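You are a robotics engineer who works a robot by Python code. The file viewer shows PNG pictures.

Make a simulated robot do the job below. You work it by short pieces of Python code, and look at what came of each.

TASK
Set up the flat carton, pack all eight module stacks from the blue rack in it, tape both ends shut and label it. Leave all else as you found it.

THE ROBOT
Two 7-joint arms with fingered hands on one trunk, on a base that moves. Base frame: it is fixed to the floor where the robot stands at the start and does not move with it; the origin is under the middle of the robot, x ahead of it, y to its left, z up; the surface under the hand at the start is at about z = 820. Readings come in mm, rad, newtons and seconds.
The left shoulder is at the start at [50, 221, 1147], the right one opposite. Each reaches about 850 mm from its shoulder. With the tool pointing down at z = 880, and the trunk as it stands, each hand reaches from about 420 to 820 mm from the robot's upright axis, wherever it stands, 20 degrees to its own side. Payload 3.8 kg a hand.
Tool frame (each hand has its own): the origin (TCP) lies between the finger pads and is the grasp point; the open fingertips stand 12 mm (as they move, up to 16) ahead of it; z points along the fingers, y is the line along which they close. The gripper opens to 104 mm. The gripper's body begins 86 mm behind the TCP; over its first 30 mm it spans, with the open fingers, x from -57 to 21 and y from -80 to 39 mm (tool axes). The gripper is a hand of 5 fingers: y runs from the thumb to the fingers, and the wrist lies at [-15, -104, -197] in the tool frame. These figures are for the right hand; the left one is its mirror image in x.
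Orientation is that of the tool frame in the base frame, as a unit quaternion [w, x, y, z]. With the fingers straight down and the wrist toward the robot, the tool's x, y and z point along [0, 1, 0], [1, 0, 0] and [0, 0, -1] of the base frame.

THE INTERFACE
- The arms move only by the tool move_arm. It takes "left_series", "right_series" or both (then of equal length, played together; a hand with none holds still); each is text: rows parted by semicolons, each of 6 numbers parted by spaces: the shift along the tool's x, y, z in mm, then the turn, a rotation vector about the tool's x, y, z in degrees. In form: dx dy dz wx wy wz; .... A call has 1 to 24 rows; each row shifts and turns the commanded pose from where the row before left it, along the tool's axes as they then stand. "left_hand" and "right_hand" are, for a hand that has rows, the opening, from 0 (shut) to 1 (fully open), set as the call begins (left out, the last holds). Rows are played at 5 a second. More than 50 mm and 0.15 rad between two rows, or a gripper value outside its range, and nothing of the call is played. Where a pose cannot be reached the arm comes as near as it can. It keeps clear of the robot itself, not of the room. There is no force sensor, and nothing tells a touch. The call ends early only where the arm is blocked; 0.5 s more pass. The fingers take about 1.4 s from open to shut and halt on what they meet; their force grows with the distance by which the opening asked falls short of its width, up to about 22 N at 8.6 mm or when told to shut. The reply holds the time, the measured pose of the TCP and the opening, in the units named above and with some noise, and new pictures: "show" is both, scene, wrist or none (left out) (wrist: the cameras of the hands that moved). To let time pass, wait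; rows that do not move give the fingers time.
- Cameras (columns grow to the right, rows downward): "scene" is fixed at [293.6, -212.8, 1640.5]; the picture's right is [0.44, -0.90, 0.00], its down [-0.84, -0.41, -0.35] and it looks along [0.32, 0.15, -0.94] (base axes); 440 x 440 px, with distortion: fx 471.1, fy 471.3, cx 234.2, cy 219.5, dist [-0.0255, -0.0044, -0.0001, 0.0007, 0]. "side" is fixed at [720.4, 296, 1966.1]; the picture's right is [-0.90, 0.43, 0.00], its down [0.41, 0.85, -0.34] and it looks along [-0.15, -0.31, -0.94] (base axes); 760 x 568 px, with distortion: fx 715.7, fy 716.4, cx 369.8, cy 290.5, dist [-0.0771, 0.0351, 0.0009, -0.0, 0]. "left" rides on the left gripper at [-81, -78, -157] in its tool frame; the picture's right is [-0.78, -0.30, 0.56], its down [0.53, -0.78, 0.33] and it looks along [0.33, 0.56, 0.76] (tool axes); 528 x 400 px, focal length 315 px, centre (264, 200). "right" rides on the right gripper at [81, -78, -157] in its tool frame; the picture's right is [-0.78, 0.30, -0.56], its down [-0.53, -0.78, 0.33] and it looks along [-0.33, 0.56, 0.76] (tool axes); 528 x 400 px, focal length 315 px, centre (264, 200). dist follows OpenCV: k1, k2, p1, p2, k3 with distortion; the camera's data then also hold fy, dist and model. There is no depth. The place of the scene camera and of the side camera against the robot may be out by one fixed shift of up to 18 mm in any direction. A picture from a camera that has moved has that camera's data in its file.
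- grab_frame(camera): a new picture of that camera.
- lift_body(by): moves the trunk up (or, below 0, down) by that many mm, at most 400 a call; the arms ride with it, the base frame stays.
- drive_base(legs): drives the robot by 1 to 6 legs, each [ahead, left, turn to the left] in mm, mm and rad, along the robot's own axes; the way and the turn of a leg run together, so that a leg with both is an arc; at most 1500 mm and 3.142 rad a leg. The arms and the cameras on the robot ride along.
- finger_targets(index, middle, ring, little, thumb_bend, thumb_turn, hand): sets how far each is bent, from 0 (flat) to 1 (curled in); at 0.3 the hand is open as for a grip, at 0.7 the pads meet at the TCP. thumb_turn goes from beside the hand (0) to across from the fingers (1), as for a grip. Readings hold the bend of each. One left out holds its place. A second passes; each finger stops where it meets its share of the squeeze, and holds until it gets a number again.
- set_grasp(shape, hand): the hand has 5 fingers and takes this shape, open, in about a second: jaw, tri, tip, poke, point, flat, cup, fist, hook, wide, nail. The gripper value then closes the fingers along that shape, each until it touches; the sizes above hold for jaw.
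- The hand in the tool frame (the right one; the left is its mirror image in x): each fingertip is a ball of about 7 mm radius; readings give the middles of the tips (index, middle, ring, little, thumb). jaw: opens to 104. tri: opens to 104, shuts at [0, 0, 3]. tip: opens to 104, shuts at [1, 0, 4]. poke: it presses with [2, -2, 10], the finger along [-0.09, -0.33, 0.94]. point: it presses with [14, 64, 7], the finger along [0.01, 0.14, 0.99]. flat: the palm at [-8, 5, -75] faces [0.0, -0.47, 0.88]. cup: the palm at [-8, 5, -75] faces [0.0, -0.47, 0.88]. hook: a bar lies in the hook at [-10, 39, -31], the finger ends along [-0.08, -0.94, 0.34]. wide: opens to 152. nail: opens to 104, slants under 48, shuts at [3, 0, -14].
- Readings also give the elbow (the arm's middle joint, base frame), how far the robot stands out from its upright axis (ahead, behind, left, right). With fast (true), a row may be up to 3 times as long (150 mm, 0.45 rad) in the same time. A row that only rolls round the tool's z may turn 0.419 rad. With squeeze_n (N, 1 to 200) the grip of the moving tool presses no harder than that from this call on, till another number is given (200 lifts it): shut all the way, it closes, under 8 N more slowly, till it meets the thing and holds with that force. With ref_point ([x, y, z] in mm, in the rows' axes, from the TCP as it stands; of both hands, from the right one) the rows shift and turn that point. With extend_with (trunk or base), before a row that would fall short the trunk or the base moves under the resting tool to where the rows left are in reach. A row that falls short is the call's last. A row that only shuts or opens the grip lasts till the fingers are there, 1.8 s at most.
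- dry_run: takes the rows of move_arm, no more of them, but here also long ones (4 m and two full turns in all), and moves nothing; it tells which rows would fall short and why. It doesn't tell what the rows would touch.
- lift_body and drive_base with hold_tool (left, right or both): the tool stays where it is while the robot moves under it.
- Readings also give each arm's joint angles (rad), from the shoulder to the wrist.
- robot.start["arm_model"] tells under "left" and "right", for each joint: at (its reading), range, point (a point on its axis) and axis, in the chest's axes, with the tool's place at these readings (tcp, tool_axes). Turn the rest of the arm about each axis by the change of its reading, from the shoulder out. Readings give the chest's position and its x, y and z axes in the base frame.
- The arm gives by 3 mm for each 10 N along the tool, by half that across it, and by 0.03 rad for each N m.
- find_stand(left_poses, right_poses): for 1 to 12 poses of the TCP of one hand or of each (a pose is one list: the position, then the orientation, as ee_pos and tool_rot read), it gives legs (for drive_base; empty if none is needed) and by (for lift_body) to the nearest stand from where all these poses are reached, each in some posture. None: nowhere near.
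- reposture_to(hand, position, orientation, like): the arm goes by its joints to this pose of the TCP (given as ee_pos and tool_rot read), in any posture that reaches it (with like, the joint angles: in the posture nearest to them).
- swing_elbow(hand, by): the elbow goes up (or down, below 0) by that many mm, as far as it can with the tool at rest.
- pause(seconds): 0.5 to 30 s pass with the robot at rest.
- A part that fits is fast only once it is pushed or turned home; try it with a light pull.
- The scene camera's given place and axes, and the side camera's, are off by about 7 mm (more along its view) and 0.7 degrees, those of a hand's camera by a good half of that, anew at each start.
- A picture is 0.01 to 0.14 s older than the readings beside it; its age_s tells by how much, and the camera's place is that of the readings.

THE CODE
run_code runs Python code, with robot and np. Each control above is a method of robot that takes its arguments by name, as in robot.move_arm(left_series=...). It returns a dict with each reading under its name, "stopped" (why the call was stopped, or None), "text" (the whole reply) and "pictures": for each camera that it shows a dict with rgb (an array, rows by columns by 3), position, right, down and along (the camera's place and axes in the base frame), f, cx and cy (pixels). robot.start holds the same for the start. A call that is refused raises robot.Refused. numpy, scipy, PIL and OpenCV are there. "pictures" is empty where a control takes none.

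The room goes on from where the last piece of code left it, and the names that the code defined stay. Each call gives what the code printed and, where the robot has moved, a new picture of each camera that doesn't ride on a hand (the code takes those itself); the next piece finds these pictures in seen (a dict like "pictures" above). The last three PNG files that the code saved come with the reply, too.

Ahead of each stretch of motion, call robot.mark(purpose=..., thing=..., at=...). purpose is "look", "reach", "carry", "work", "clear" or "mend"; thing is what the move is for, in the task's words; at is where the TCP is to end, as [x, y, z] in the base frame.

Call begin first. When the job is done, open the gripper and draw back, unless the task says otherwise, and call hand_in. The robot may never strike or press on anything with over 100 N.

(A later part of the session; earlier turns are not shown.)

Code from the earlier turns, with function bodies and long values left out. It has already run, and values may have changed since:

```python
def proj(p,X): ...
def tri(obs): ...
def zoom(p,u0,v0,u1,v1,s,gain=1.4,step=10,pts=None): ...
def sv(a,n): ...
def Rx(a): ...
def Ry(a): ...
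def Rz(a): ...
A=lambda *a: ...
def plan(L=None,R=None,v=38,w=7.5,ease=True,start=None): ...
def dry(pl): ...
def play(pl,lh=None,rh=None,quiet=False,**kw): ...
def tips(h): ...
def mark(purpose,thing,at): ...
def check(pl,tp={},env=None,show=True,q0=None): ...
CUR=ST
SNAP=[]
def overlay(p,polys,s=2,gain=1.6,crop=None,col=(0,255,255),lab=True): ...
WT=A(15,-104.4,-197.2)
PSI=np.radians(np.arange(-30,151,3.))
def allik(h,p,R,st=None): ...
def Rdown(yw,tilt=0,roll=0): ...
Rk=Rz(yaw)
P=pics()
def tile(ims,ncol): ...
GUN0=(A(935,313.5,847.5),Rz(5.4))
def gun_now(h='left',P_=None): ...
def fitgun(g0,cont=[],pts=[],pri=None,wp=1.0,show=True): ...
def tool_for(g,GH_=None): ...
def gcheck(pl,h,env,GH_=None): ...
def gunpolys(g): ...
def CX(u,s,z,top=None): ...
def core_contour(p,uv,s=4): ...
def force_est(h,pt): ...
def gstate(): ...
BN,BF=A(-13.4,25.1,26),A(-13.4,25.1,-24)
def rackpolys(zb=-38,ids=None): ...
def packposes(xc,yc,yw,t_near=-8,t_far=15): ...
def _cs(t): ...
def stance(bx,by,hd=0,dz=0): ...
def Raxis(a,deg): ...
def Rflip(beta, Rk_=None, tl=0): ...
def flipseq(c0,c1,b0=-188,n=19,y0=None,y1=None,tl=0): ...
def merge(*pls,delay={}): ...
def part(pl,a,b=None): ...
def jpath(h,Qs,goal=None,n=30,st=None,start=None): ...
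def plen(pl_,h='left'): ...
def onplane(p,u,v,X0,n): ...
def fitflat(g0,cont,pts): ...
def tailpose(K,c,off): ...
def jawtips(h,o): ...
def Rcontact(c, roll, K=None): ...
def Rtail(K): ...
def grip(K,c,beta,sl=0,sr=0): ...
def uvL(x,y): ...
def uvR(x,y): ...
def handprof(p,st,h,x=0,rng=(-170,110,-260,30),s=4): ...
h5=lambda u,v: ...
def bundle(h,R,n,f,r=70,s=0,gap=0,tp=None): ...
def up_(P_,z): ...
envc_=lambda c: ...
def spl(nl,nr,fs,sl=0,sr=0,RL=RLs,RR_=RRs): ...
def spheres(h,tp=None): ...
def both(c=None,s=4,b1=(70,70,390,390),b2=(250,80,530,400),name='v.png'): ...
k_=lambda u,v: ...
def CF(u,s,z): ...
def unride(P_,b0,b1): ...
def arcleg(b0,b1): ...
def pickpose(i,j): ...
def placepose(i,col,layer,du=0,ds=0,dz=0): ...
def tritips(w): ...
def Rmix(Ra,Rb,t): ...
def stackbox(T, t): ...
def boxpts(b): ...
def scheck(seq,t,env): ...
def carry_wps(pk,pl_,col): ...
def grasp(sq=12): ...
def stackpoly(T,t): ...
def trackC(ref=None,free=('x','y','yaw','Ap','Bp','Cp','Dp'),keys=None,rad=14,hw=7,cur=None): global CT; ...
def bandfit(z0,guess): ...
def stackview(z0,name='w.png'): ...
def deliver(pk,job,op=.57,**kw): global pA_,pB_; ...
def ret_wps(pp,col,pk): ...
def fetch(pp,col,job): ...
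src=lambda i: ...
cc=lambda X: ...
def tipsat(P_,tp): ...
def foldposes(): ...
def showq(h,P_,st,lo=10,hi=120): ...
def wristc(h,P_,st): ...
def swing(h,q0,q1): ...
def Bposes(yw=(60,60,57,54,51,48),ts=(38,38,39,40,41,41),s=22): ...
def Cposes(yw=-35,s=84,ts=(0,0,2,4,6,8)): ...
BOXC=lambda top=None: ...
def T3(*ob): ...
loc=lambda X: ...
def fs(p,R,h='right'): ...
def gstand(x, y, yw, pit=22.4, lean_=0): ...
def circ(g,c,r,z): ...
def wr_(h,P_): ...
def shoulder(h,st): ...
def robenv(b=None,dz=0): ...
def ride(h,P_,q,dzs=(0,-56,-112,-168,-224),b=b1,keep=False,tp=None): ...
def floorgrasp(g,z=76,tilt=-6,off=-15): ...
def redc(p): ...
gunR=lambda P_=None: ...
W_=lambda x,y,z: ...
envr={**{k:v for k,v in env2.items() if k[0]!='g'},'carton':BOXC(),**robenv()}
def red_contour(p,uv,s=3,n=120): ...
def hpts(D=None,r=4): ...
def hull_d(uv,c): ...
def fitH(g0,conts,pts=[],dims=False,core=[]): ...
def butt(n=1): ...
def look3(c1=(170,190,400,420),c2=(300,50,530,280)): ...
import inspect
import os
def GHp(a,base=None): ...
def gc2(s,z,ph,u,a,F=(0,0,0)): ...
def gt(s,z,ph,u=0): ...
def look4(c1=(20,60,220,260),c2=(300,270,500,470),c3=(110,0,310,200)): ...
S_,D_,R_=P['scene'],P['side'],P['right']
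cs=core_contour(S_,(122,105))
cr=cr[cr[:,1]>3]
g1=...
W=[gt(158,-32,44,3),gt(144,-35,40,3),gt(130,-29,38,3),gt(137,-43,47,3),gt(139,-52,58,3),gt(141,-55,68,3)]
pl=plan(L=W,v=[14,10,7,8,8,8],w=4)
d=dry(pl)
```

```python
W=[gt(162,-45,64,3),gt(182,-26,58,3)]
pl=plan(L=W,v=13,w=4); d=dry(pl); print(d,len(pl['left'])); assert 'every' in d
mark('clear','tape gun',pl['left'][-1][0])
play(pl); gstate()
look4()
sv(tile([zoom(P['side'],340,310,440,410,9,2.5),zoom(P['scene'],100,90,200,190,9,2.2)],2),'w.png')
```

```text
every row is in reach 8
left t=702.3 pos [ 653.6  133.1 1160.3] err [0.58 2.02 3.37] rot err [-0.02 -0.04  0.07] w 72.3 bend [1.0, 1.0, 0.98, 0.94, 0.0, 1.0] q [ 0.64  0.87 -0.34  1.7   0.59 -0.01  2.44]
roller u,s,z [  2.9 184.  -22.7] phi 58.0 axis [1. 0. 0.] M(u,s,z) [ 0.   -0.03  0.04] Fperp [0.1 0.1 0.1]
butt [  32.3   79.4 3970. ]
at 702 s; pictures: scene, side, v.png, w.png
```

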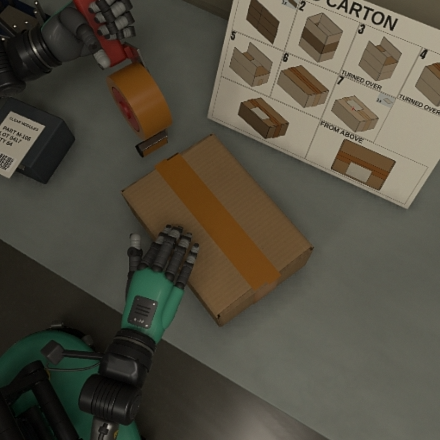

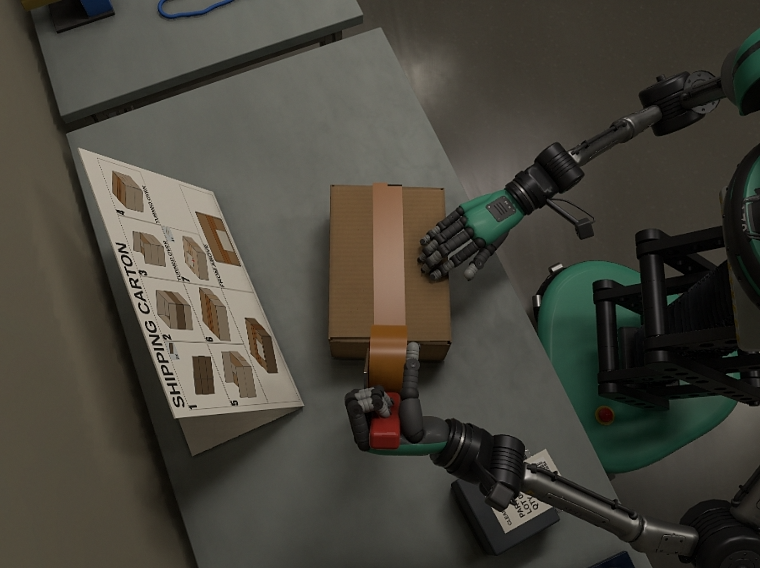

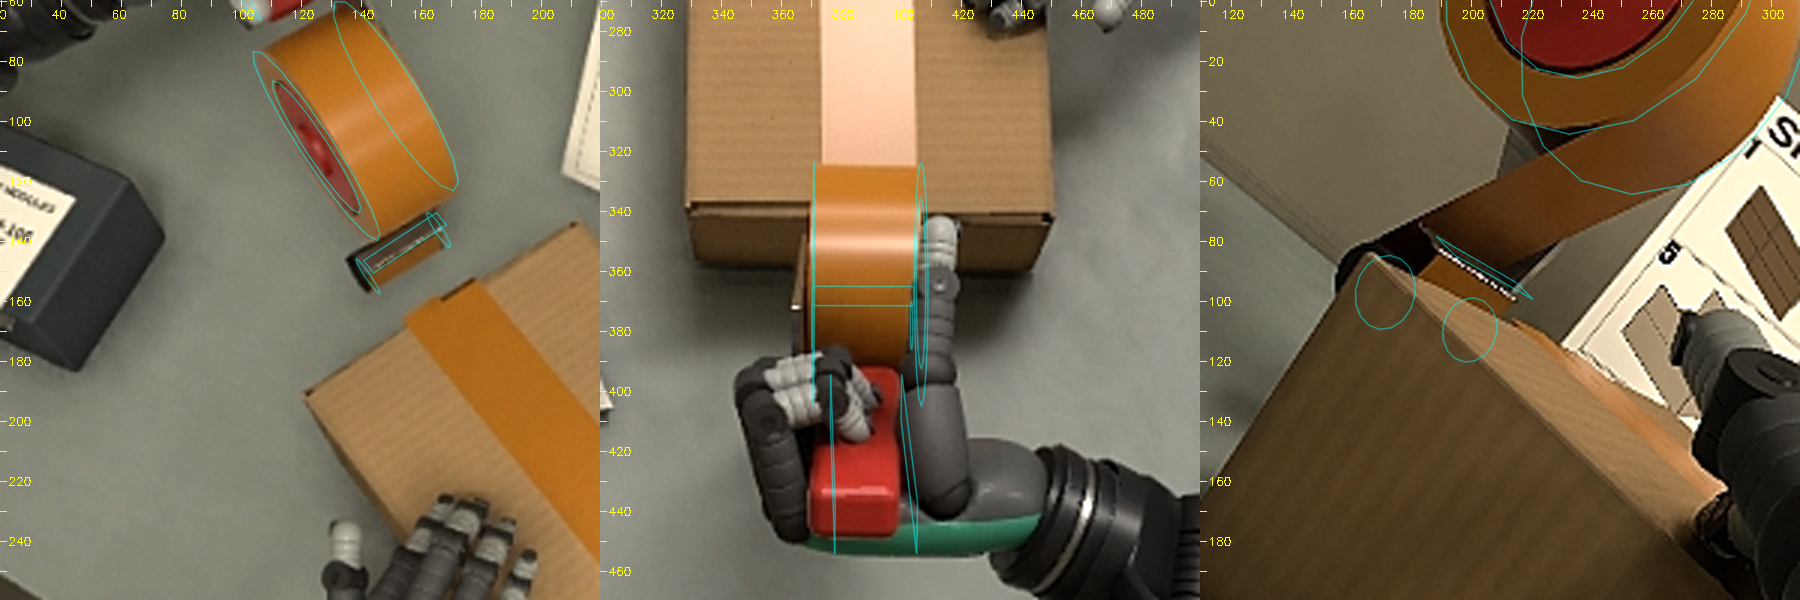

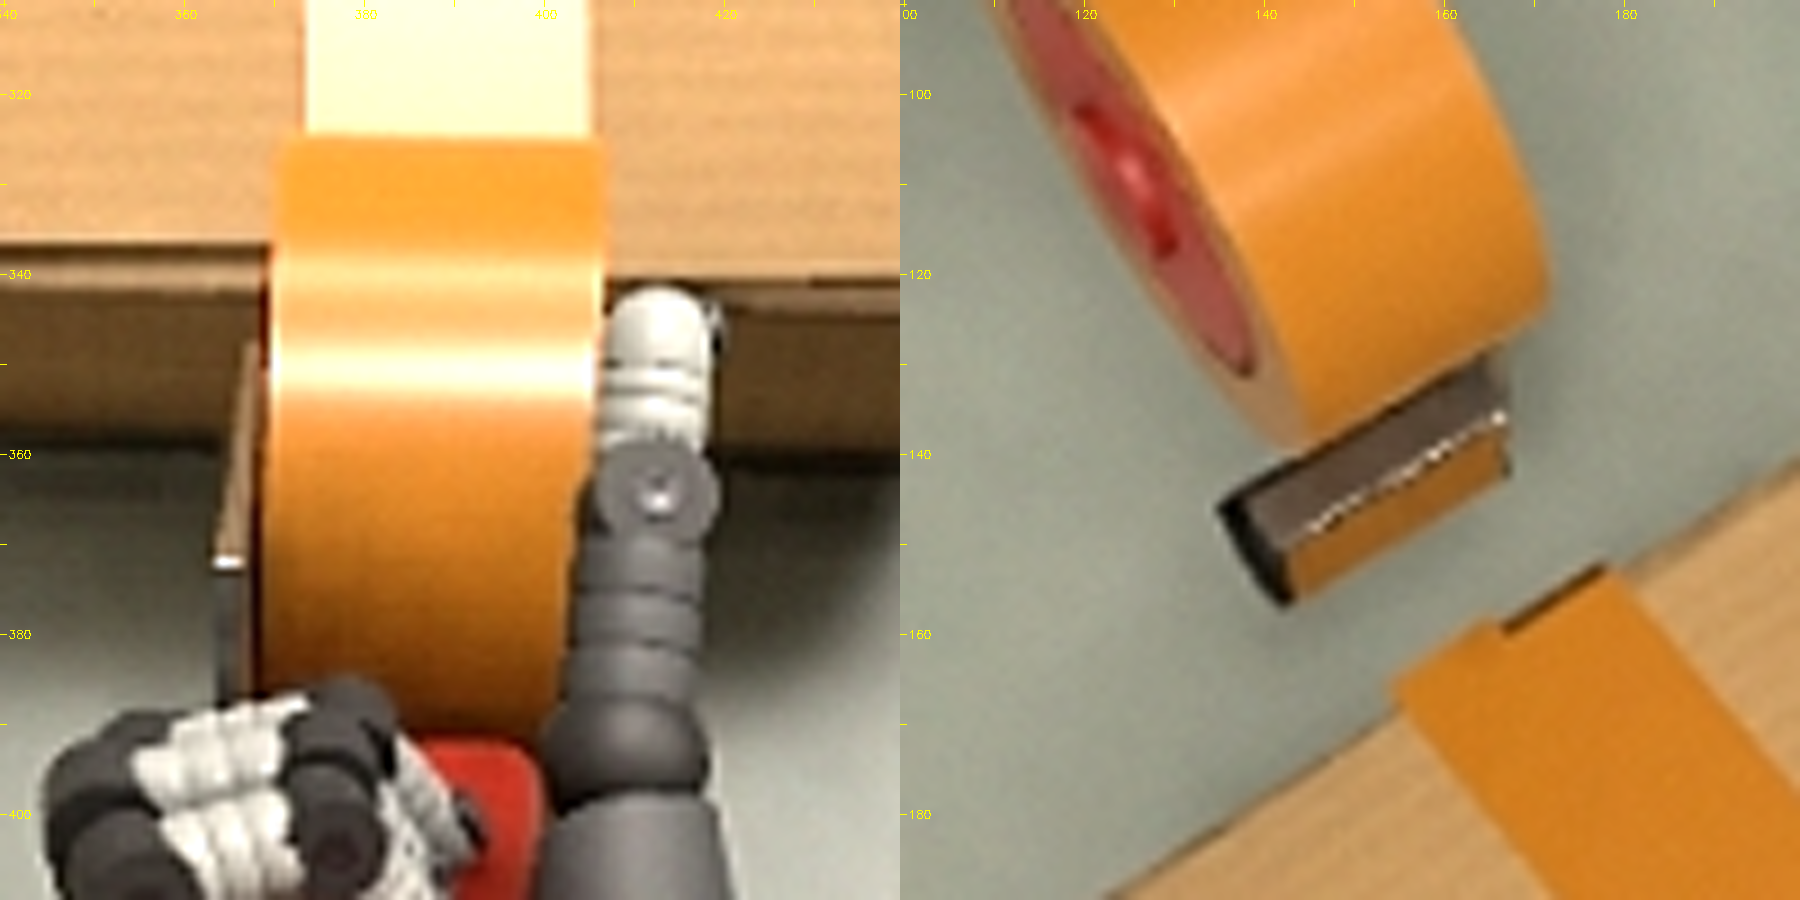

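```python
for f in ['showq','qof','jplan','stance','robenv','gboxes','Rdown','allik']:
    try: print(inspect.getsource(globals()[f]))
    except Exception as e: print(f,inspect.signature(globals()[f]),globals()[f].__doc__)
GHf=GHp(-2.5)
print('tool axes in gun frame',GHf[1].round(2), 'TCP in gun',(-GHf[1].T@GHf[0]).round())
for yw in (0,-10,-20):
  for y in (160,185):
    g=(A(503,y,847.5),Rz(yw)); T=tool_for(g,GHf); print(yw,y,T[0].round()); showq('left',T,CUR)
```

```text
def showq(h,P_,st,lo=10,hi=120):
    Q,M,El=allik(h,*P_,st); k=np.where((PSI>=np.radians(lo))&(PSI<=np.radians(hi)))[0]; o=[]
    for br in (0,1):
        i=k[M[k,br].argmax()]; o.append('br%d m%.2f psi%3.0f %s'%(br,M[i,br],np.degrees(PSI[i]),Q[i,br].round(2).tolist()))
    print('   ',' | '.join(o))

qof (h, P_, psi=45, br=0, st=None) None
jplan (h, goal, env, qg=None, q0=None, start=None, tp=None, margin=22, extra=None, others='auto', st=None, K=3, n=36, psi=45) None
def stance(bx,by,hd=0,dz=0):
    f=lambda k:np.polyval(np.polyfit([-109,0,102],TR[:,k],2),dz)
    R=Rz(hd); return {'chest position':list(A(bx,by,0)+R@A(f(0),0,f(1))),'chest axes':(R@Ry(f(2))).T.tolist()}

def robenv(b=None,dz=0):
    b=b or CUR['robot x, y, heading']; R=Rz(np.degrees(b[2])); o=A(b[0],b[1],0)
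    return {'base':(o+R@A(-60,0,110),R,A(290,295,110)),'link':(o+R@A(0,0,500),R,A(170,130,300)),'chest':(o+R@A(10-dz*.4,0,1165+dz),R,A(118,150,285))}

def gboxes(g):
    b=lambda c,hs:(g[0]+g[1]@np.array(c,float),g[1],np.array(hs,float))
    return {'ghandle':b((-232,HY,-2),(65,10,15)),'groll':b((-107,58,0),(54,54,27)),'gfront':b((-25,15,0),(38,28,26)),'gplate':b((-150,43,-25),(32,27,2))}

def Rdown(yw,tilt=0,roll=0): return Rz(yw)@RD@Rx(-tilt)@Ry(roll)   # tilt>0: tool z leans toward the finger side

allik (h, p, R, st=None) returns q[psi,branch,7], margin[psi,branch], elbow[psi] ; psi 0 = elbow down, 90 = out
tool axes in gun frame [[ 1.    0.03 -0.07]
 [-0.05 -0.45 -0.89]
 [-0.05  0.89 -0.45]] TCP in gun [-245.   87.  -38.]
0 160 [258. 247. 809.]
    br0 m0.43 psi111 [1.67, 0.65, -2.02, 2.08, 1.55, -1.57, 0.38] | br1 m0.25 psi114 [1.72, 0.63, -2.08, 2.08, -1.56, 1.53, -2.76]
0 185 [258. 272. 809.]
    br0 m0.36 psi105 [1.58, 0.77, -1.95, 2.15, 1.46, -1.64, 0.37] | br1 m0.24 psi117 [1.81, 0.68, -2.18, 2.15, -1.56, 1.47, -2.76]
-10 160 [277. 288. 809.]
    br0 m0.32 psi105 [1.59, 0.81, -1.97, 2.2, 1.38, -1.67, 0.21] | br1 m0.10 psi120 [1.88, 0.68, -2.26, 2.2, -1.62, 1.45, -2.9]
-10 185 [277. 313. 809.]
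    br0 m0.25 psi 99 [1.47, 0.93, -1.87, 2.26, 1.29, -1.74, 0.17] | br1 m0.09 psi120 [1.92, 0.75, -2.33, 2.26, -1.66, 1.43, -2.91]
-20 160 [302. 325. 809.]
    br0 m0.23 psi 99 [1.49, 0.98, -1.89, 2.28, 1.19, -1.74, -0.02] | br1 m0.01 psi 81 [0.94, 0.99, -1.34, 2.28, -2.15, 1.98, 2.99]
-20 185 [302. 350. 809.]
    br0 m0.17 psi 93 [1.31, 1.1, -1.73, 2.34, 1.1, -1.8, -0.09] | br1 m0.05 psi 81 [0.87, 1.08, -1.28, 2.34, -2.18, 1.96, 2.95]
at 702 s; pictures: none, as the robot has not moved
```

```python
c=A(450,341,890); L_=[]
for i,(st,Ps) in enumerate(SNAP):
    for cam in ('left','right'):
        if cam not in Ps: continue
        p=Ps[cam]; d=c-p['position']; n=np.linalg.norm(d)
        if d@p['along']/n>.7:
            uv=proj(p,c)[0]
            if 20<uv[0]<508 and 20<uv[1]<380: L_.append((round(n),i,cam,round(st['time_s']),p['position'].round().tolist(),uv.round().tolist()))
L_.sort()
for l in L_[:30]: print(l)
ims=[]
for n,i,cam,t,pos,uv in L_[:16]:
    p=SNAP[i][1][cam]; u0=int(np.clip(uv[0]-120,0,288)); v0=int(np.clip(uv[1]-110,0,180)); ims.append(zoom(p,u0,v0,u0+240,v0+220,2,1.7))
sv(tile(ims,4),'v.png')
```

```text
(346, 51, 'left', 178, [554.0, 126.0, 1140.0], [129.0, 246.0])
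(363, 52, 'left', 187, [216.0, 95.0, 1018.0], [273.0, 118.0])
(373, 53, 'left', 192, [193.0, 88.0, 985.0], [289.0, 110.0])
(373, 54, 'left', 195, [193.0, 89.0, 987.0], [288.0, 110.0])
(619, 108, 'right', 502, [265.0, -241.0, 987.0], [151.0, 25.0])
(625, 40, 'right', 114, [221.0, -162.0, 1183.0], [272.0, 35.0])
(657, 26, 'right', 77, [366.0, -264.0, 1132.0], [243.0, 47.0])
(683, 28, 'right', 79, [361.0, -279.0, 1163.0], [224.0, 66.0])
(699, 25, 'right', 75, [370.0, -307.0, 1139.0], [217.0, 95.0])
(710, 92, 'right', 324, [545.0, -362.0, 859.0], [104.0, 256.0])
(743, 91, 'right', 322, [511.0, -399.0, 893.0], [81.0, 249.0])
(749, 107, 'right', 498, [212.0, -355.0, 1032.0], [134.0, 72.0])
(751, 85, 'right', 307, [334.0, -401.0, 892.0], [35.0, 341.0])
(751, 86, 'right', 307, [334.0, -401.0, 892.0], [35.0, 341.0])
(751, 87, 'right', 307, [334.0, -401.0, 892.0], [35.0, 341.0])
(751, 88, 'right', 310, [334.0, -401.0, 893.0], [35.0, 341.0])
(751, 89, 'right', 310, [334.0, -401.0, 893.0], [35.0, 341.0])
(751, 90, 'right', 320, [334.0, -401.0, 893.0], [35.0, 341.0])
(784, 24, 'right', 73, [380.0, -394.0, 1154.0], [205.0, 94.0])
at 702 s; pictures: v.png
```

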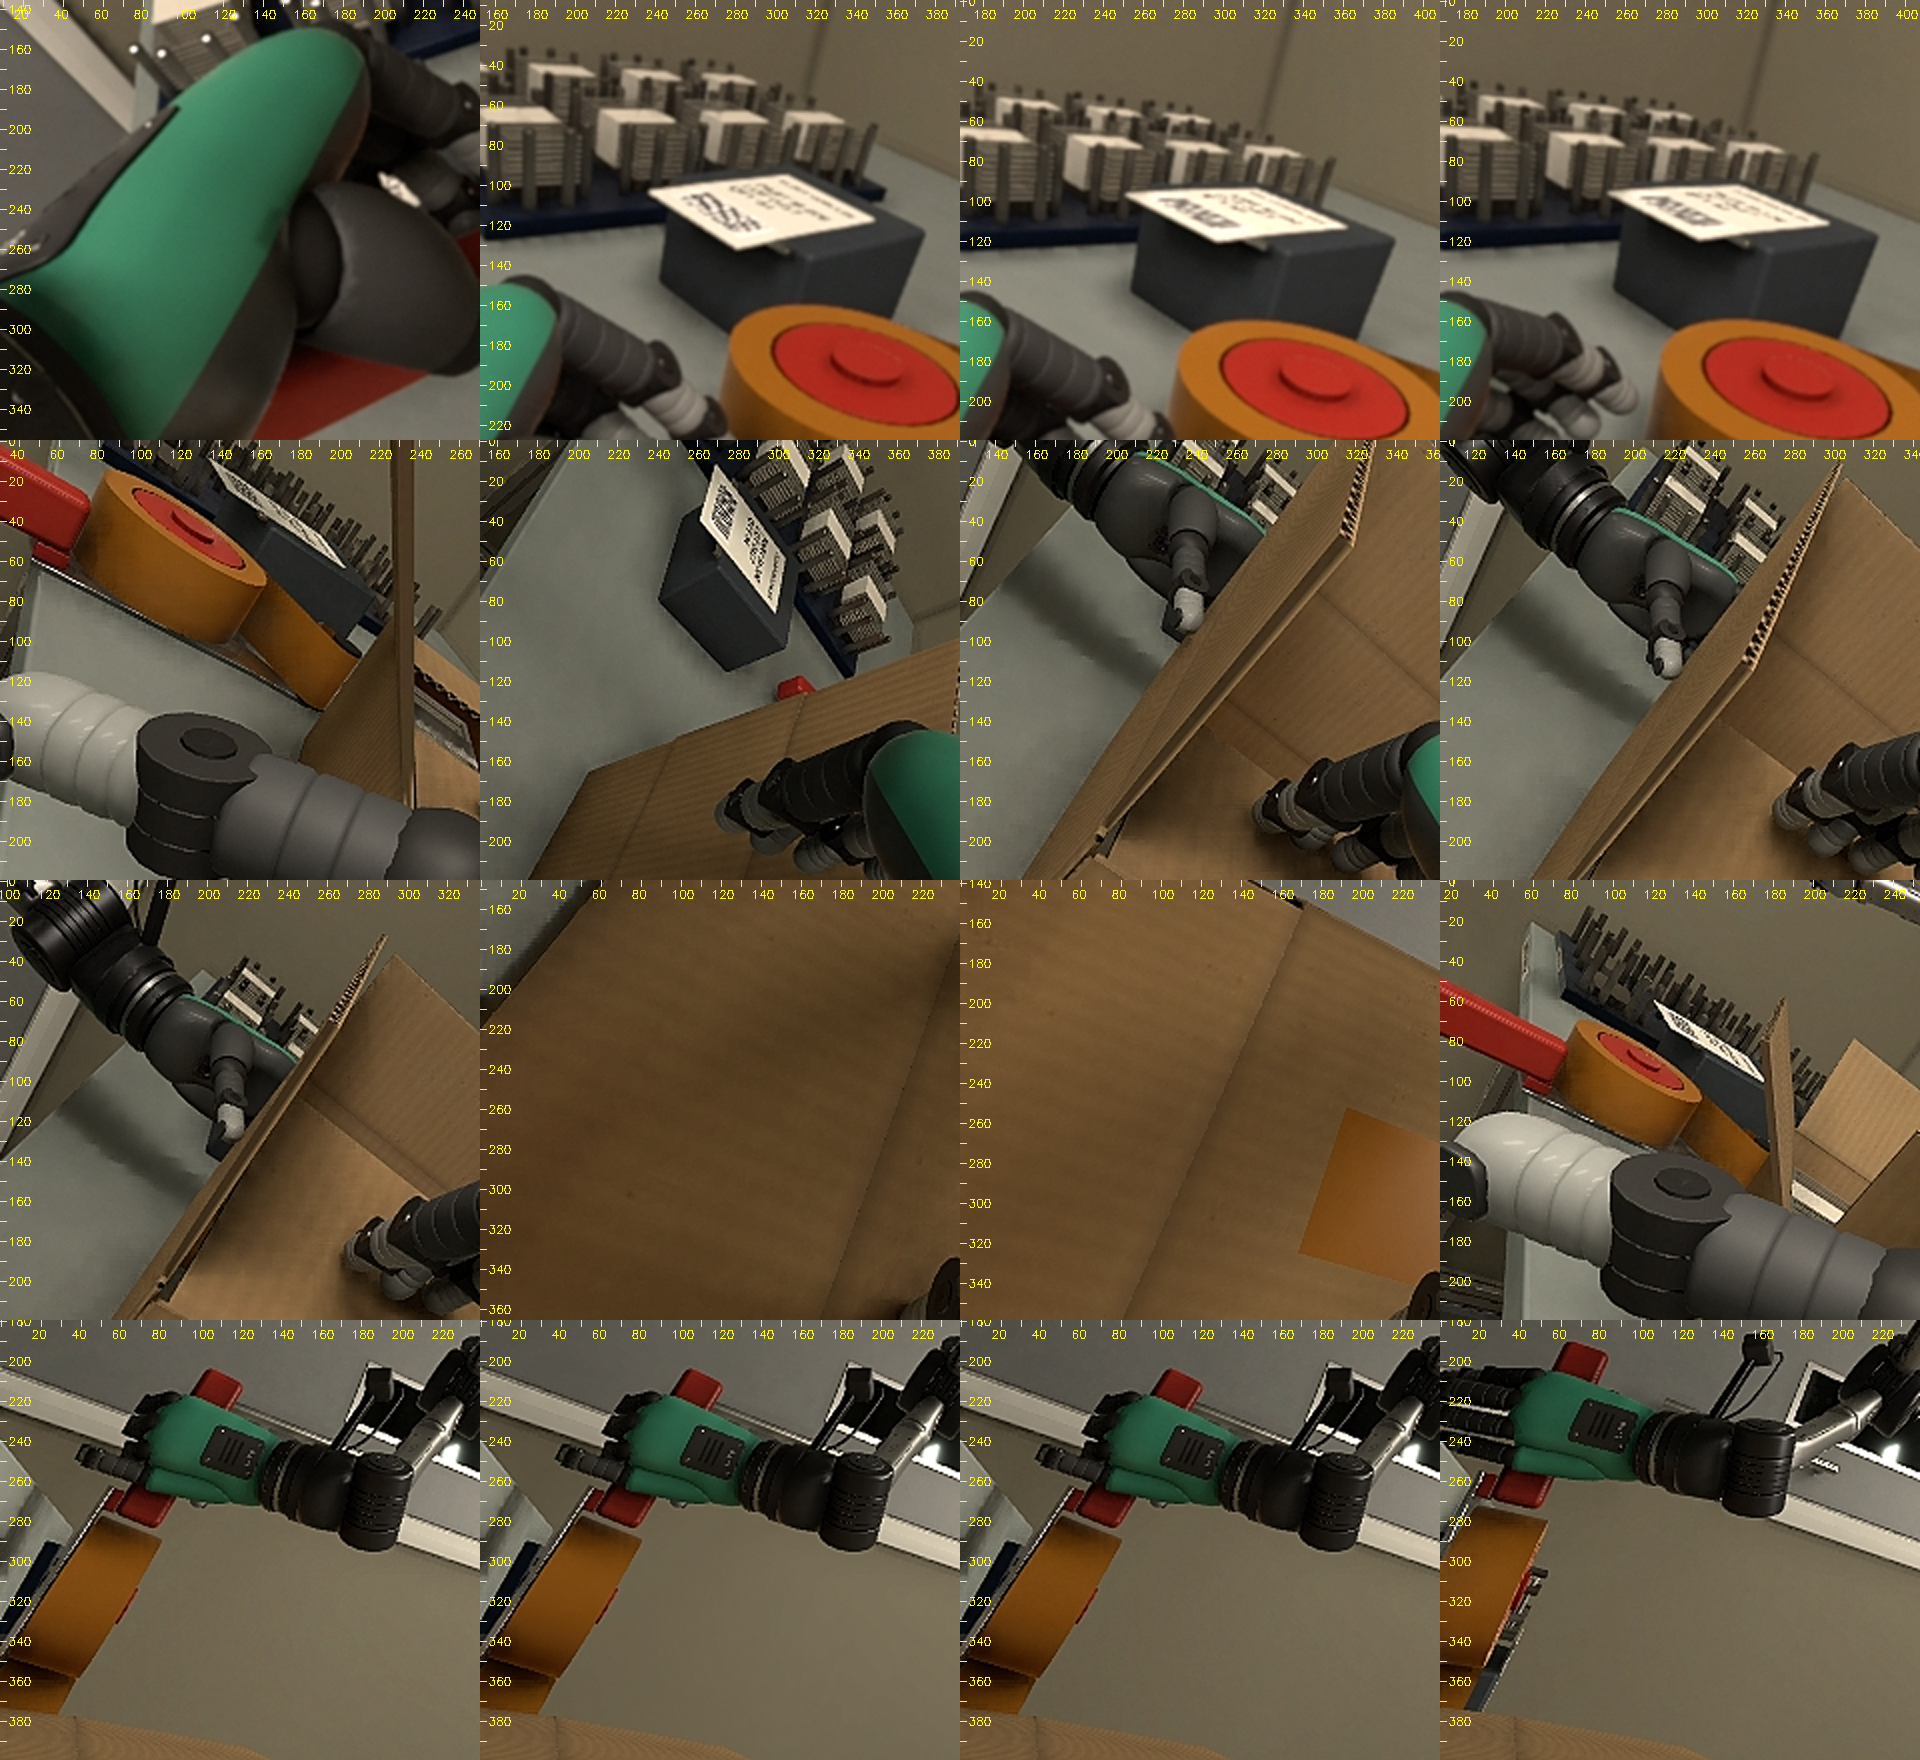

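```python
pa=SNAP[52][1]['left']; pb=SNAP[53][1]['left']; pc=SNAP[40][1]['right']
# latest pictures in which the arm does not hide the dispenser
Sx=SNAP[-6][1]['side'] if False else None
for i in range(len(SNAP)-14,len(SNAP)): print(i,round(SNAP[i][0]['time_s']),list(SNAP[i][1]))
Dd=SNAP[137][1]['side']; Sd=SNAP[137][1]['scene']
sv(tile([zoom(pa,230,80,380,170,6,1.4),zoom(pb,250,80,400,170,6,1.4),zoom(Dd,440,435,590,565,6,1.4),zoom(Sd,0,85,110,195,8,1.4)],2),'v.png')
sv(zoom(pc,230,0,330,120,8,1.5),'w.png')
```

```text
136 666 ['scene', 'side', 'left', 'right']
137 667 ['scene', 'side', 'left', 'right']
138 667 ['scene', 'side', 'left', 'right']
139 668 ['scene', 'side', 'left', 'right']
140 670 ['scene', 'side', 'left', 'right']
141 673 ['scene', 'side', 'left', 'right']
142 676 ['scene', 'side', 'left', 'right']
143 679 ['scene', 'side', 'left', 'right']
144 687 ['scene', 'side', 'left', 'right']
145 690 ['scene', 'side', 'left', 'right']
146 692 ['scene', 'side', 'left', 'right']
147 694 ['scene', 'side', 'left', 'right']
148 699 ['scene', 'side', 'left', 'right']
149 702 ['scene', 'side', 'left', 'right']
at 702 s; pictures: v.png, w.png
```

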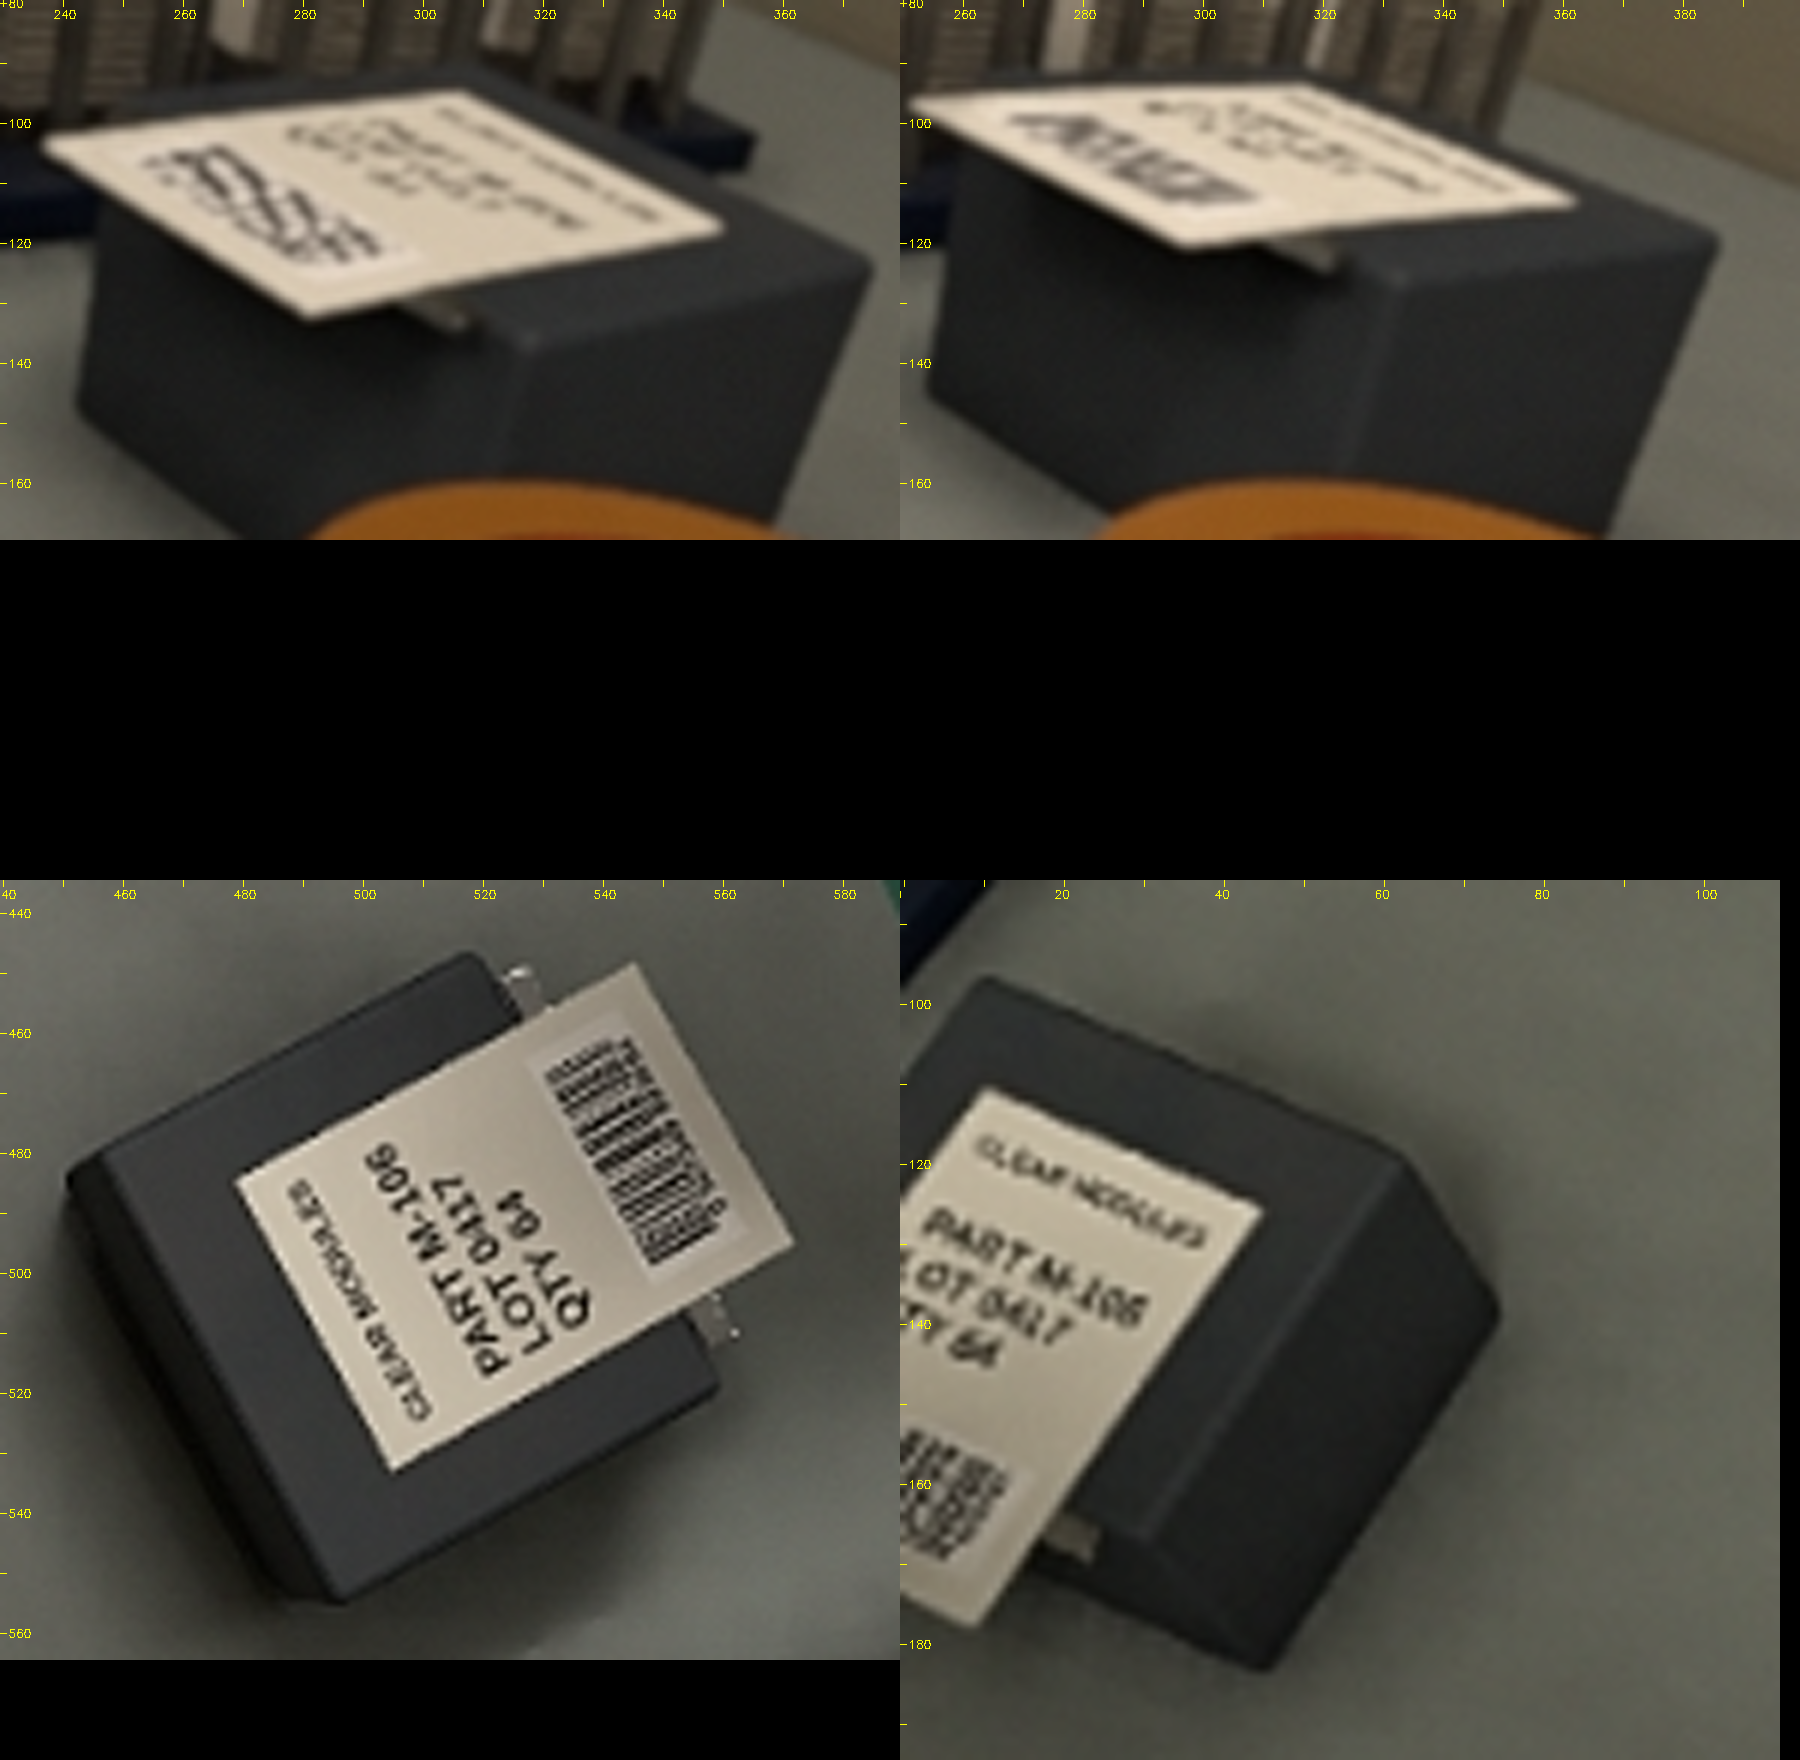

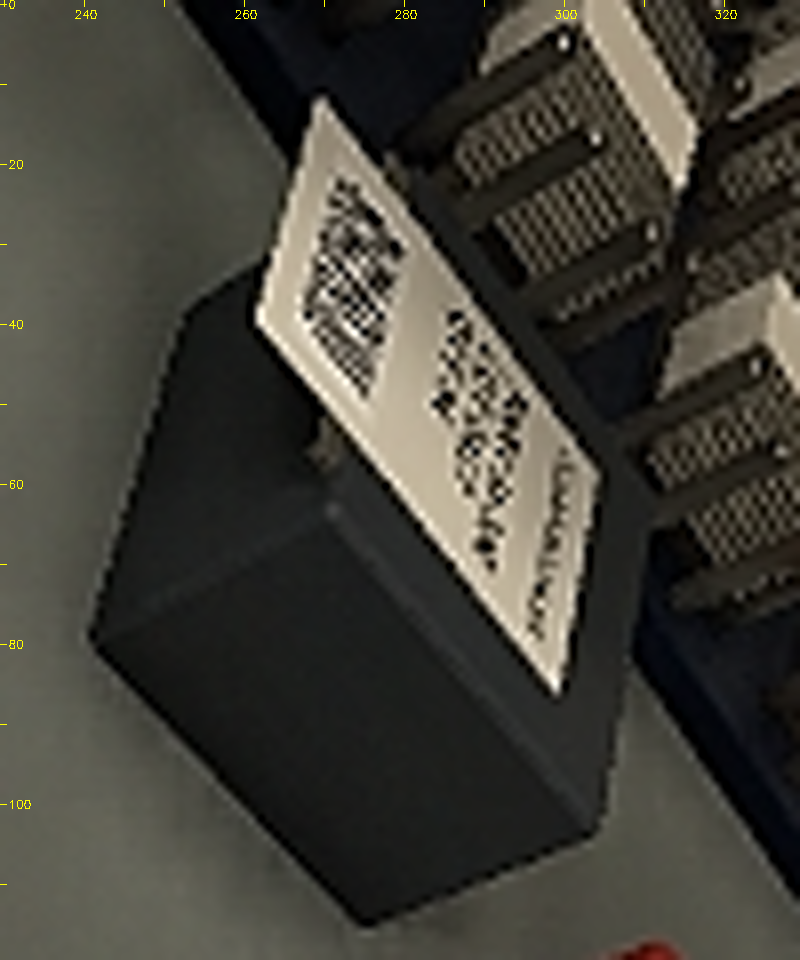

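```python
ob={'nr':[(pa,280.5,132.8),(pb,297,121.2),(Dd,545,448.3),(Sd,9,178),(pc,261.3,39)],
'nl':[(pa,236,103),(pb,250.3,96.3),(Dd,572,495),(pc,269.3,11.3)],
'fl':[(pa,306.5,94.5),(pb,317.5,93),(Dd,505,533.2),(Sd,10.3,110.5),(pc,304.5,58.5)],
'fr':[(pa,350.5,117.5),(pb,362.7,113.3),(Dd,478.3,485),(Sd,45,125.7),(pc,298.7,86.5)],
'bar_r':[(pa,305.5,134),(pb,320.5,123.5),(Dd,526.5,449.5),(Sd,23.5,169.5)],
'box_nr':[(pa,317.5,136.5),(pb,333,126.5),(Dd,518,446),(Sd,30,166),(pc,271,63)],
'box_fr':[(pa,375,123.5),(pb,386,119),(Dd,456,480),(Sd,62.5,119),(pc,304.5,103)]}
LB={}
for k,v in ob.items():
    t=tri(v); LB[k]=np.array(t[0]); print(k,LB[k].round(1),np.round(t[1],1))
print(np.linalg.norm(LB['nr']-LB['nl']),np.linalg.norm(LB['fr']-LB['fl']),np.linalg.norm(LB['nr']-LB['fr']),np.linalg.norm(LB['nl']-LB['fl']))
```

```text
nr [427.7 303.2 892.6] [0.3 0.9 1.1 2.3 1.7]
nl [425.6 378.8 893.3] [1.8 2.5 0.6 3.5]
fl [540.5 381.2 895.8] [1.2 1.1 0.7 1.9 3.9]
fr [542.4 305.  894.2] [1.6 0.2 0.4 2.  3.6]
bar_r [452.4 292.2 892.4] [0.7 1.1 0.8 0.2]
box_nr [462.3 283.1 892.2] [0.9 1.2 1.8 2.6 2.1]
box_fr [568.  285.3 892.7] [0.9 1.2 1.3 1.7 2.3]
75.65725879243253 76.24752149454964 114.72701399538568 114.92303522771752
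at 702 s; pictures: none, as the robot has not moved
```

```python
RC=A(-106.7,58.3,0)
def rollgrip(g,yw=265,roll=15,dz=6):
    gy=np.degrees(np.arctan2(g[1][1,0],g[1][0,0])); return (g[0]+g[1]@(RC+A(0,0,dz)),Rdown(gy+yw,0,roll))
GE3=(A(503,165,847.5),Rz(0))
for roll in (-20,20):
    T=rollgrip(GUN0,265,roll); print(roll,(T[0]+T[1]@WT).round(),T[1][:,2].round(2))
def Rpalm(eta,pitch=0,bank=0):  # tool y down, z heading eta, pitched down
    return Rz(eta)@Ry(pitch)@Rx(bank)@np.array([[0,-1,0],[0,0,-1],[1,0,0.]]).T
print(Rpalm(0), np.linalg.det(Rpalm(0)))
def mm(h,T,st,lo=20,hi=115,br=0):
    Q,M,El=allik(h,*T,st); k=np.where((PSI>=np.radians(lo))&(PSI<=np.radians(hi)))[0]; i=k[np.nan_to_num(M[k,br],nan=-9).argmax()]; return round(float(M[i,br]),2),int(round(np.degrees(PSI[i])))
print('regrip',[(yw,r_,mm('left',rollgrip(GE3,yw,r_),CUR)) for yw in (235,250,265,280) for r_ in (0,15,30)])
for nm,st in (('now',CUR),('now-100',stance(-52,214.5,-28.8,-100)),('A',stance(50,200,-15)),('B',stance(70,150,-10)),('C',stance(90,100,0)),('D',stance(60,100,-10))):
    print(nm,'home',[(yw,r_,mm('left',rollgrip(GUN0,yw,r_),st)) for yw in (250,265,280) for r_ in (15,30)])
    print('   pinch',[(e,mm('left',(A(437,320,894),Rpalm(e)),st),mm('left',(A(437,320,894),Rpalm(e)),st,br=1)) for e in (0,20,40,60)])
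    print('   place',[(e,mm('left',(CX(-62,48,28),Rpalm(e-116,18)),st),mm('left',(CX(-62,48,28),Rpalm(e-116,18)),st,br=1)) for e in (0,20,40,60)])
```

```text
-20 [ 904.  466. 1034.] [-0.34 -0.   -0.94]
20 [ 769.  466. 1044.] [ 0.34  0.   -0.94]
[[ 0.  0.  1.]
 [-1.  0.  0.]
 [ 0. -1.  0.]] 1.0
regrip [(235, 0, (0.55, 60)), (235, 15, (0.37, 33)), (235, 30, (0.23, 21)), (250, 0, (0.45, 42)), (250, 15, (0.26, 21)), (250, 30, (0.12, 21)), (265, 0, (0.35, 27)), (265, 15, (0.16, 21)), (265, 30, (0.02, 21)), (280, 0, (0.25, 21)), (280, 15, (0.08, 21)), (280, 30, (-0.03, 21))]
now home [(250, 15, (-1.34, 21)), (250, 30, (-0.91, 21)), (265, 15, (-1.05, 21)), (265, 30, (-0.6, 21)), (280, 15, (-0.79, 21)), (280, 30, (-0.34, 21))]
   pinch [(0, (-0.1, 21), (-0.1, 21)), (20, (0.05, 21), (0.05, 21)), (40, (0.08, 114), (0.08, 114)), (60, (0.02, 114), (0.02, 114))]
   place [(0, (0.82, 90), (0.9, 93)), (20, (0.4, 111), (0.75, 69)), (40, (0.13, 21), (0.57, 54)), (60, (0.49, 75), (0.49, 60))]
now-100 home [(250, 15, (-0.98, 21)), (250, 30, (-0.53, 21)), (265, 15, (-0.69, 21)), (265, 30, (0.01, 21)), (280, 15, (-0.42, 21)), (280, 30, (0.39, 21))]
   pinch [(0, (-0.39, 21), (-0.39, 21)), (20, (-0.22, 21), (-0.22, 21)), (40, (-0.11, 114), (-0.11, 114)), (60, (-0.17, 114), (-0.17, 114))]
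   place [(0, (0.69, 93), (0.8, 93)), (20, (0.33, 114), (0.61, 69)), (40, (0.14, 96), (0.45, 63)), (60, (0.37, 72), (0.37, 72))]
A home [(250, 15, (-0.73, 21)), (250, 30, (-0.31, 21)), (265, 15, (-0.45, 21)), (265, 30, (0.33, 21)), (280, 15, (0.05, 21)), (280, 30, (0.57, 21))]
   pinch [(0, (-0.19, 21), (-0.19, 21)), (20, (-0.03, 21), (-0.03, 21)), (40, (-0.03, 21), (-0.03, 21)), (60, (-0.12, 114), (-0.12, 114))]
   place [(0, (0.71, 111), (0.78, 84)), (20, (0.28, 36), (0.56, 60)), (40, (0.39, 114), (0.42, 51)), (60, (0.37, 60), (0.37, 63))]
B home [(250, 15, (-0.77, 21)), (250, 30, (-0.36, 21)), (265, 15, (-0.48, 21)), (265, 30, (0.28, 21)), (280, 15, (-0.01, 21)), (280, 30, (0.55, 21))]
   pinch [(0, (-0.25, 21), (-0.25, 21)), (20, (-0.12, 21), (-0.12, 21)), (40, (0.06, 21), (0.06, 21)), (60, (-0.12, 114), (-0.12, 114))]
   place [(0, (0.68, 102), (0.68, 78)), (20, (0.27, 42), (0.46, 57)), (40, (0.31, 111), (0.31, 45)), (60, (0.24, 51), (0.24, 48))]
C home [(250, 15, (-1.01, 21)), (250, 30, (-0.61, 21)), (265, 15, (-0.73, 21)), (265, 30, (-0.28, 21)), (280, 15, (-0.45, 21)), (280, 30, (0.32, 21))]
   pinch [(0, (-0.25, 21), (-0.25, 21)), (20, (-0.15, 21), (-0.15, 21)), (40, (0.02, 21), (0.02, 21)), (60, (-0.08, 21), (-0.08, 21))]
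   place [(0, (0.68, 84), (0.68, 84)), (20, (0.33, 48), (0.46, 57)), (40, (0.17, 114), (0.29, 42)), (60, (0.2, 54), (0.2, 39))]
D home [(250, 15, (-0.97, 21)), (250, 30, (-0.57, 21)), (265, 15, (-0.68, 21)), (265, 30, (-0.09, 21)), (280, 15, (-0.4, 21)), (280, 30, (0.38, 21))]
   pinch [(0, (-0.26, 21), (-0.26, 21)), (20, (-0.18, 21), (-0.18, 21)), (40, (-0.02, 21), (-0.02, 21)), (60, (-0.06, 114), (-0.06, 114))]
   place [(0, (0.63, 75), (0.63, 75)), (20, (0.33, 114), (0.41, 51)), (40, (0.18, 114), (0.24, 36)), (60, (0.15, 45), (0.15, 30))]
at 702 s; pictures: none, as the robot has not moved
```

```python
sts={'now':CUR,'now-150':stance(-52,214.5,-28.8,-150),'A':stance(50,200,-15),'A2':stance(60,230,-28.8),'A3':stance(80,200,-28.8),'E':stance(60,260,-10),'F':stance(40,260,-28.8)}
for nm,st in sts.items():
    print(nm,'home',[(yw,r_,mm('left',rollgrip(GUN0,yw,r_),st,lo=10)) for yw in (265,280,295) for r_ in (15,30)])
    print('   R pinch',[(e,mm('right',(A(437,341,894),Rpalm(e)),st),mm('right',(A(437,341,894),Rpalm(e)),st,br=1)) for e in (-20,0,20,40)])
    print('   R place',[(e,mm('right',(CX(-45,-48,32),Rpalm(e+64,18)),st),mm('right',(CX(-45,-48,32),Rpalm(e+64,18)),st,br=1)) for e in (-20,0,20,40)])
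print([(yw,r_,mm('left',rollgrip(GE3,yw,r_),CUR,lo=10)) for yw in (280,295,310) for r_ in (-15,0,15)])
```

```text
now home [(265, 15, (-1.05, 12)), (265, 30, (-0.6, 12)), (280, 15, (-0.79, 12)), (280, 30, (-0.34, 12)), (295, 15, (-0.56, 12)), (295, 30, (0.11, 12))]
   R pinch [(-20, (-0.36, 66), (-0.36, 66)), (0, (-0.07, 69), (-0.08, 60)), (20, (0.14, 78), (0.09, 108)), (40, (0.29, 84), (0.27, 102))]
   R place [(-20, (0.49, 114), (0.93, 87)), (0, (0.81, 90), (0.84, 96)), (20, (0.45, 78), (0.45, 78)), (40, (-0.38, 21), (-0.38, 21))]
now-150 home [(265, 15, (-0.57, 12)), (265, 30, (0.23, 12)), (280, 15, (-0.3, 12)), (280, 30, (0.52, 12)), (295, 15, (0.25, 12)), (295, 30, (0.67, 12))]
   R pinch [(-20, (-0.45, 114), (-0.45, 114)), (0, (-0.2, 114), (-0.2, 114)), (20, (0.04, 114), (0.04, 114)), (40, (0.23, 114), (0.23, 114))]
   R place [(-20, (0.29, 114), (0.76, 93)), (0, (0.67, 96), (0.7, 99)), (20, (0.47, 102), (0.54, 114)), (40, (0.21, 114), (0.21, 114))]
A home [(265, 15, (-0.45, 12)), (265, 30, (0.33, 12)), (280, 15, (0.05, 12)), (280, 30, (0.57, 12)), (295, 15, (0.36, 12)), (295, 30, (0.7, 12))]
   R pinch [(-20, (-0.1, 57), (-0.1, 57)), (0, (0.13, 60), (0.13, 54)), (20, (0.35, 66), (0.24, 24)), (40, (0.47, 57), (0.0, 114))]
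   R place [(-20, (0.27, 30), (0.27, 30)), (0, (0.48, 51), (0.48, 51)), (20, (0.71, 84), (0.71, 84)), (40, (0.57, 96), (0.6, 96))]
A2 home [(265, 15, (0.41, 12)), (265, 30, (0.77, 21)), (280, 15, (0.64, 15)), (280, 30, (0.92, 30)), (295, 15, (0.79, 27)), (295, 30, (1.02, 39))]
   R pinch [(-20, (-0.11, 39), (-0.11, 39)), (0, (0.12, 45), (0.12, 45)), (20, (0.32, 57), (0.15, 21)), (40, (0.49, 72), (0.03, 114))]
   R place [(-20, (0.4, 105), (0.5, 51)), (0, (0.72, 78), (0.72, 78)), (20, (0.67, 93), (0.73, 99)), (40, (0.5, 105), (0.54, 111))]
A3 home [(265, 15, (0.55, 24)), (265, 30, (0.86, 36)), (280, 15, (0.75, 33)), (280, 30, (1.01, 42)), (295, 15, (0.9, 42)), (295, 30, (0.95, 33))]
   R pinch [(-20, (-0.17, 24), (-0.17, 24)), (0, (0.06, 33), (0.06, 33)), (20, (0.25, 48), (0.21, 21)), (40, (0.41, 63), (0.02, 114))]
   R place [(-20, (0.29, 36), (0.37, 42)), (0, (0.58, 66), (0.58, 66)), (20, (0.72, 93), (0.76, 96)), (40, (0.55, 102), (0.6, 108))]
E home [(265, 15, (-0.49, 12)), (265, 30, (0.28, 12)), (280, 15, (-0.11, 12)), (280, 30, (0.51, 12)), (295, 15, (0.27, 12)), (295, 30, (0.62, 18))]
   R pinch [(-20, (0.12, 36), (0.12, 36)), (0, (0.33, 36), (0.33, 36)), (20, (0.34, 21), (0.23, 21)), (40, (0.25, 42), (-0.09, 114))]
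   R place [(-20, (0.31, 30), (0.31, 30)), (0, (0.52, 54), (0.52, 54)), (20, (0.66, 81), (0.66, 81)), (40, (0.51, 90), (0.51, 90))]
F home [(265, 15, (0.22, 12)), (265, 30, (0.65, 12)), (280, 15, (0.5, 12)), (280, 30, (0.81, 12)), (295, 15, (0.67, 12)), (295, 30, (0.91, 21))]
   R pinch [(-20, (-0.04, 48), (-0.04, 48)), (0, (0.19, 54), (0.18, 45)), (20, (0.39, 66), (0.07, 21)), (40, (0.49, 75), (0.07, 99))]
   R place [(-20, (0.5, 102), (0.63, 60)), (0, (0.81, 87), (0.85, 93)), (20, (0.61, 93), (0.67, 102)), (40, (0.43, 108), (0.46, 114))]
[(280, -15, (0.43, 33)), (280, 0, (0.25, 12)), (280, 15, (0.08, 12)), (295, -15, (0.31, 15)), (295, 0, (0.15, 12)), (295, 15, (0.03, 12)), (310, -15, (0.2, 12)), (310, 0, (0.08, 12)), (310, 15, (0.0, 12))]
at 702 s; pictures: none, as the robot has not moved
```

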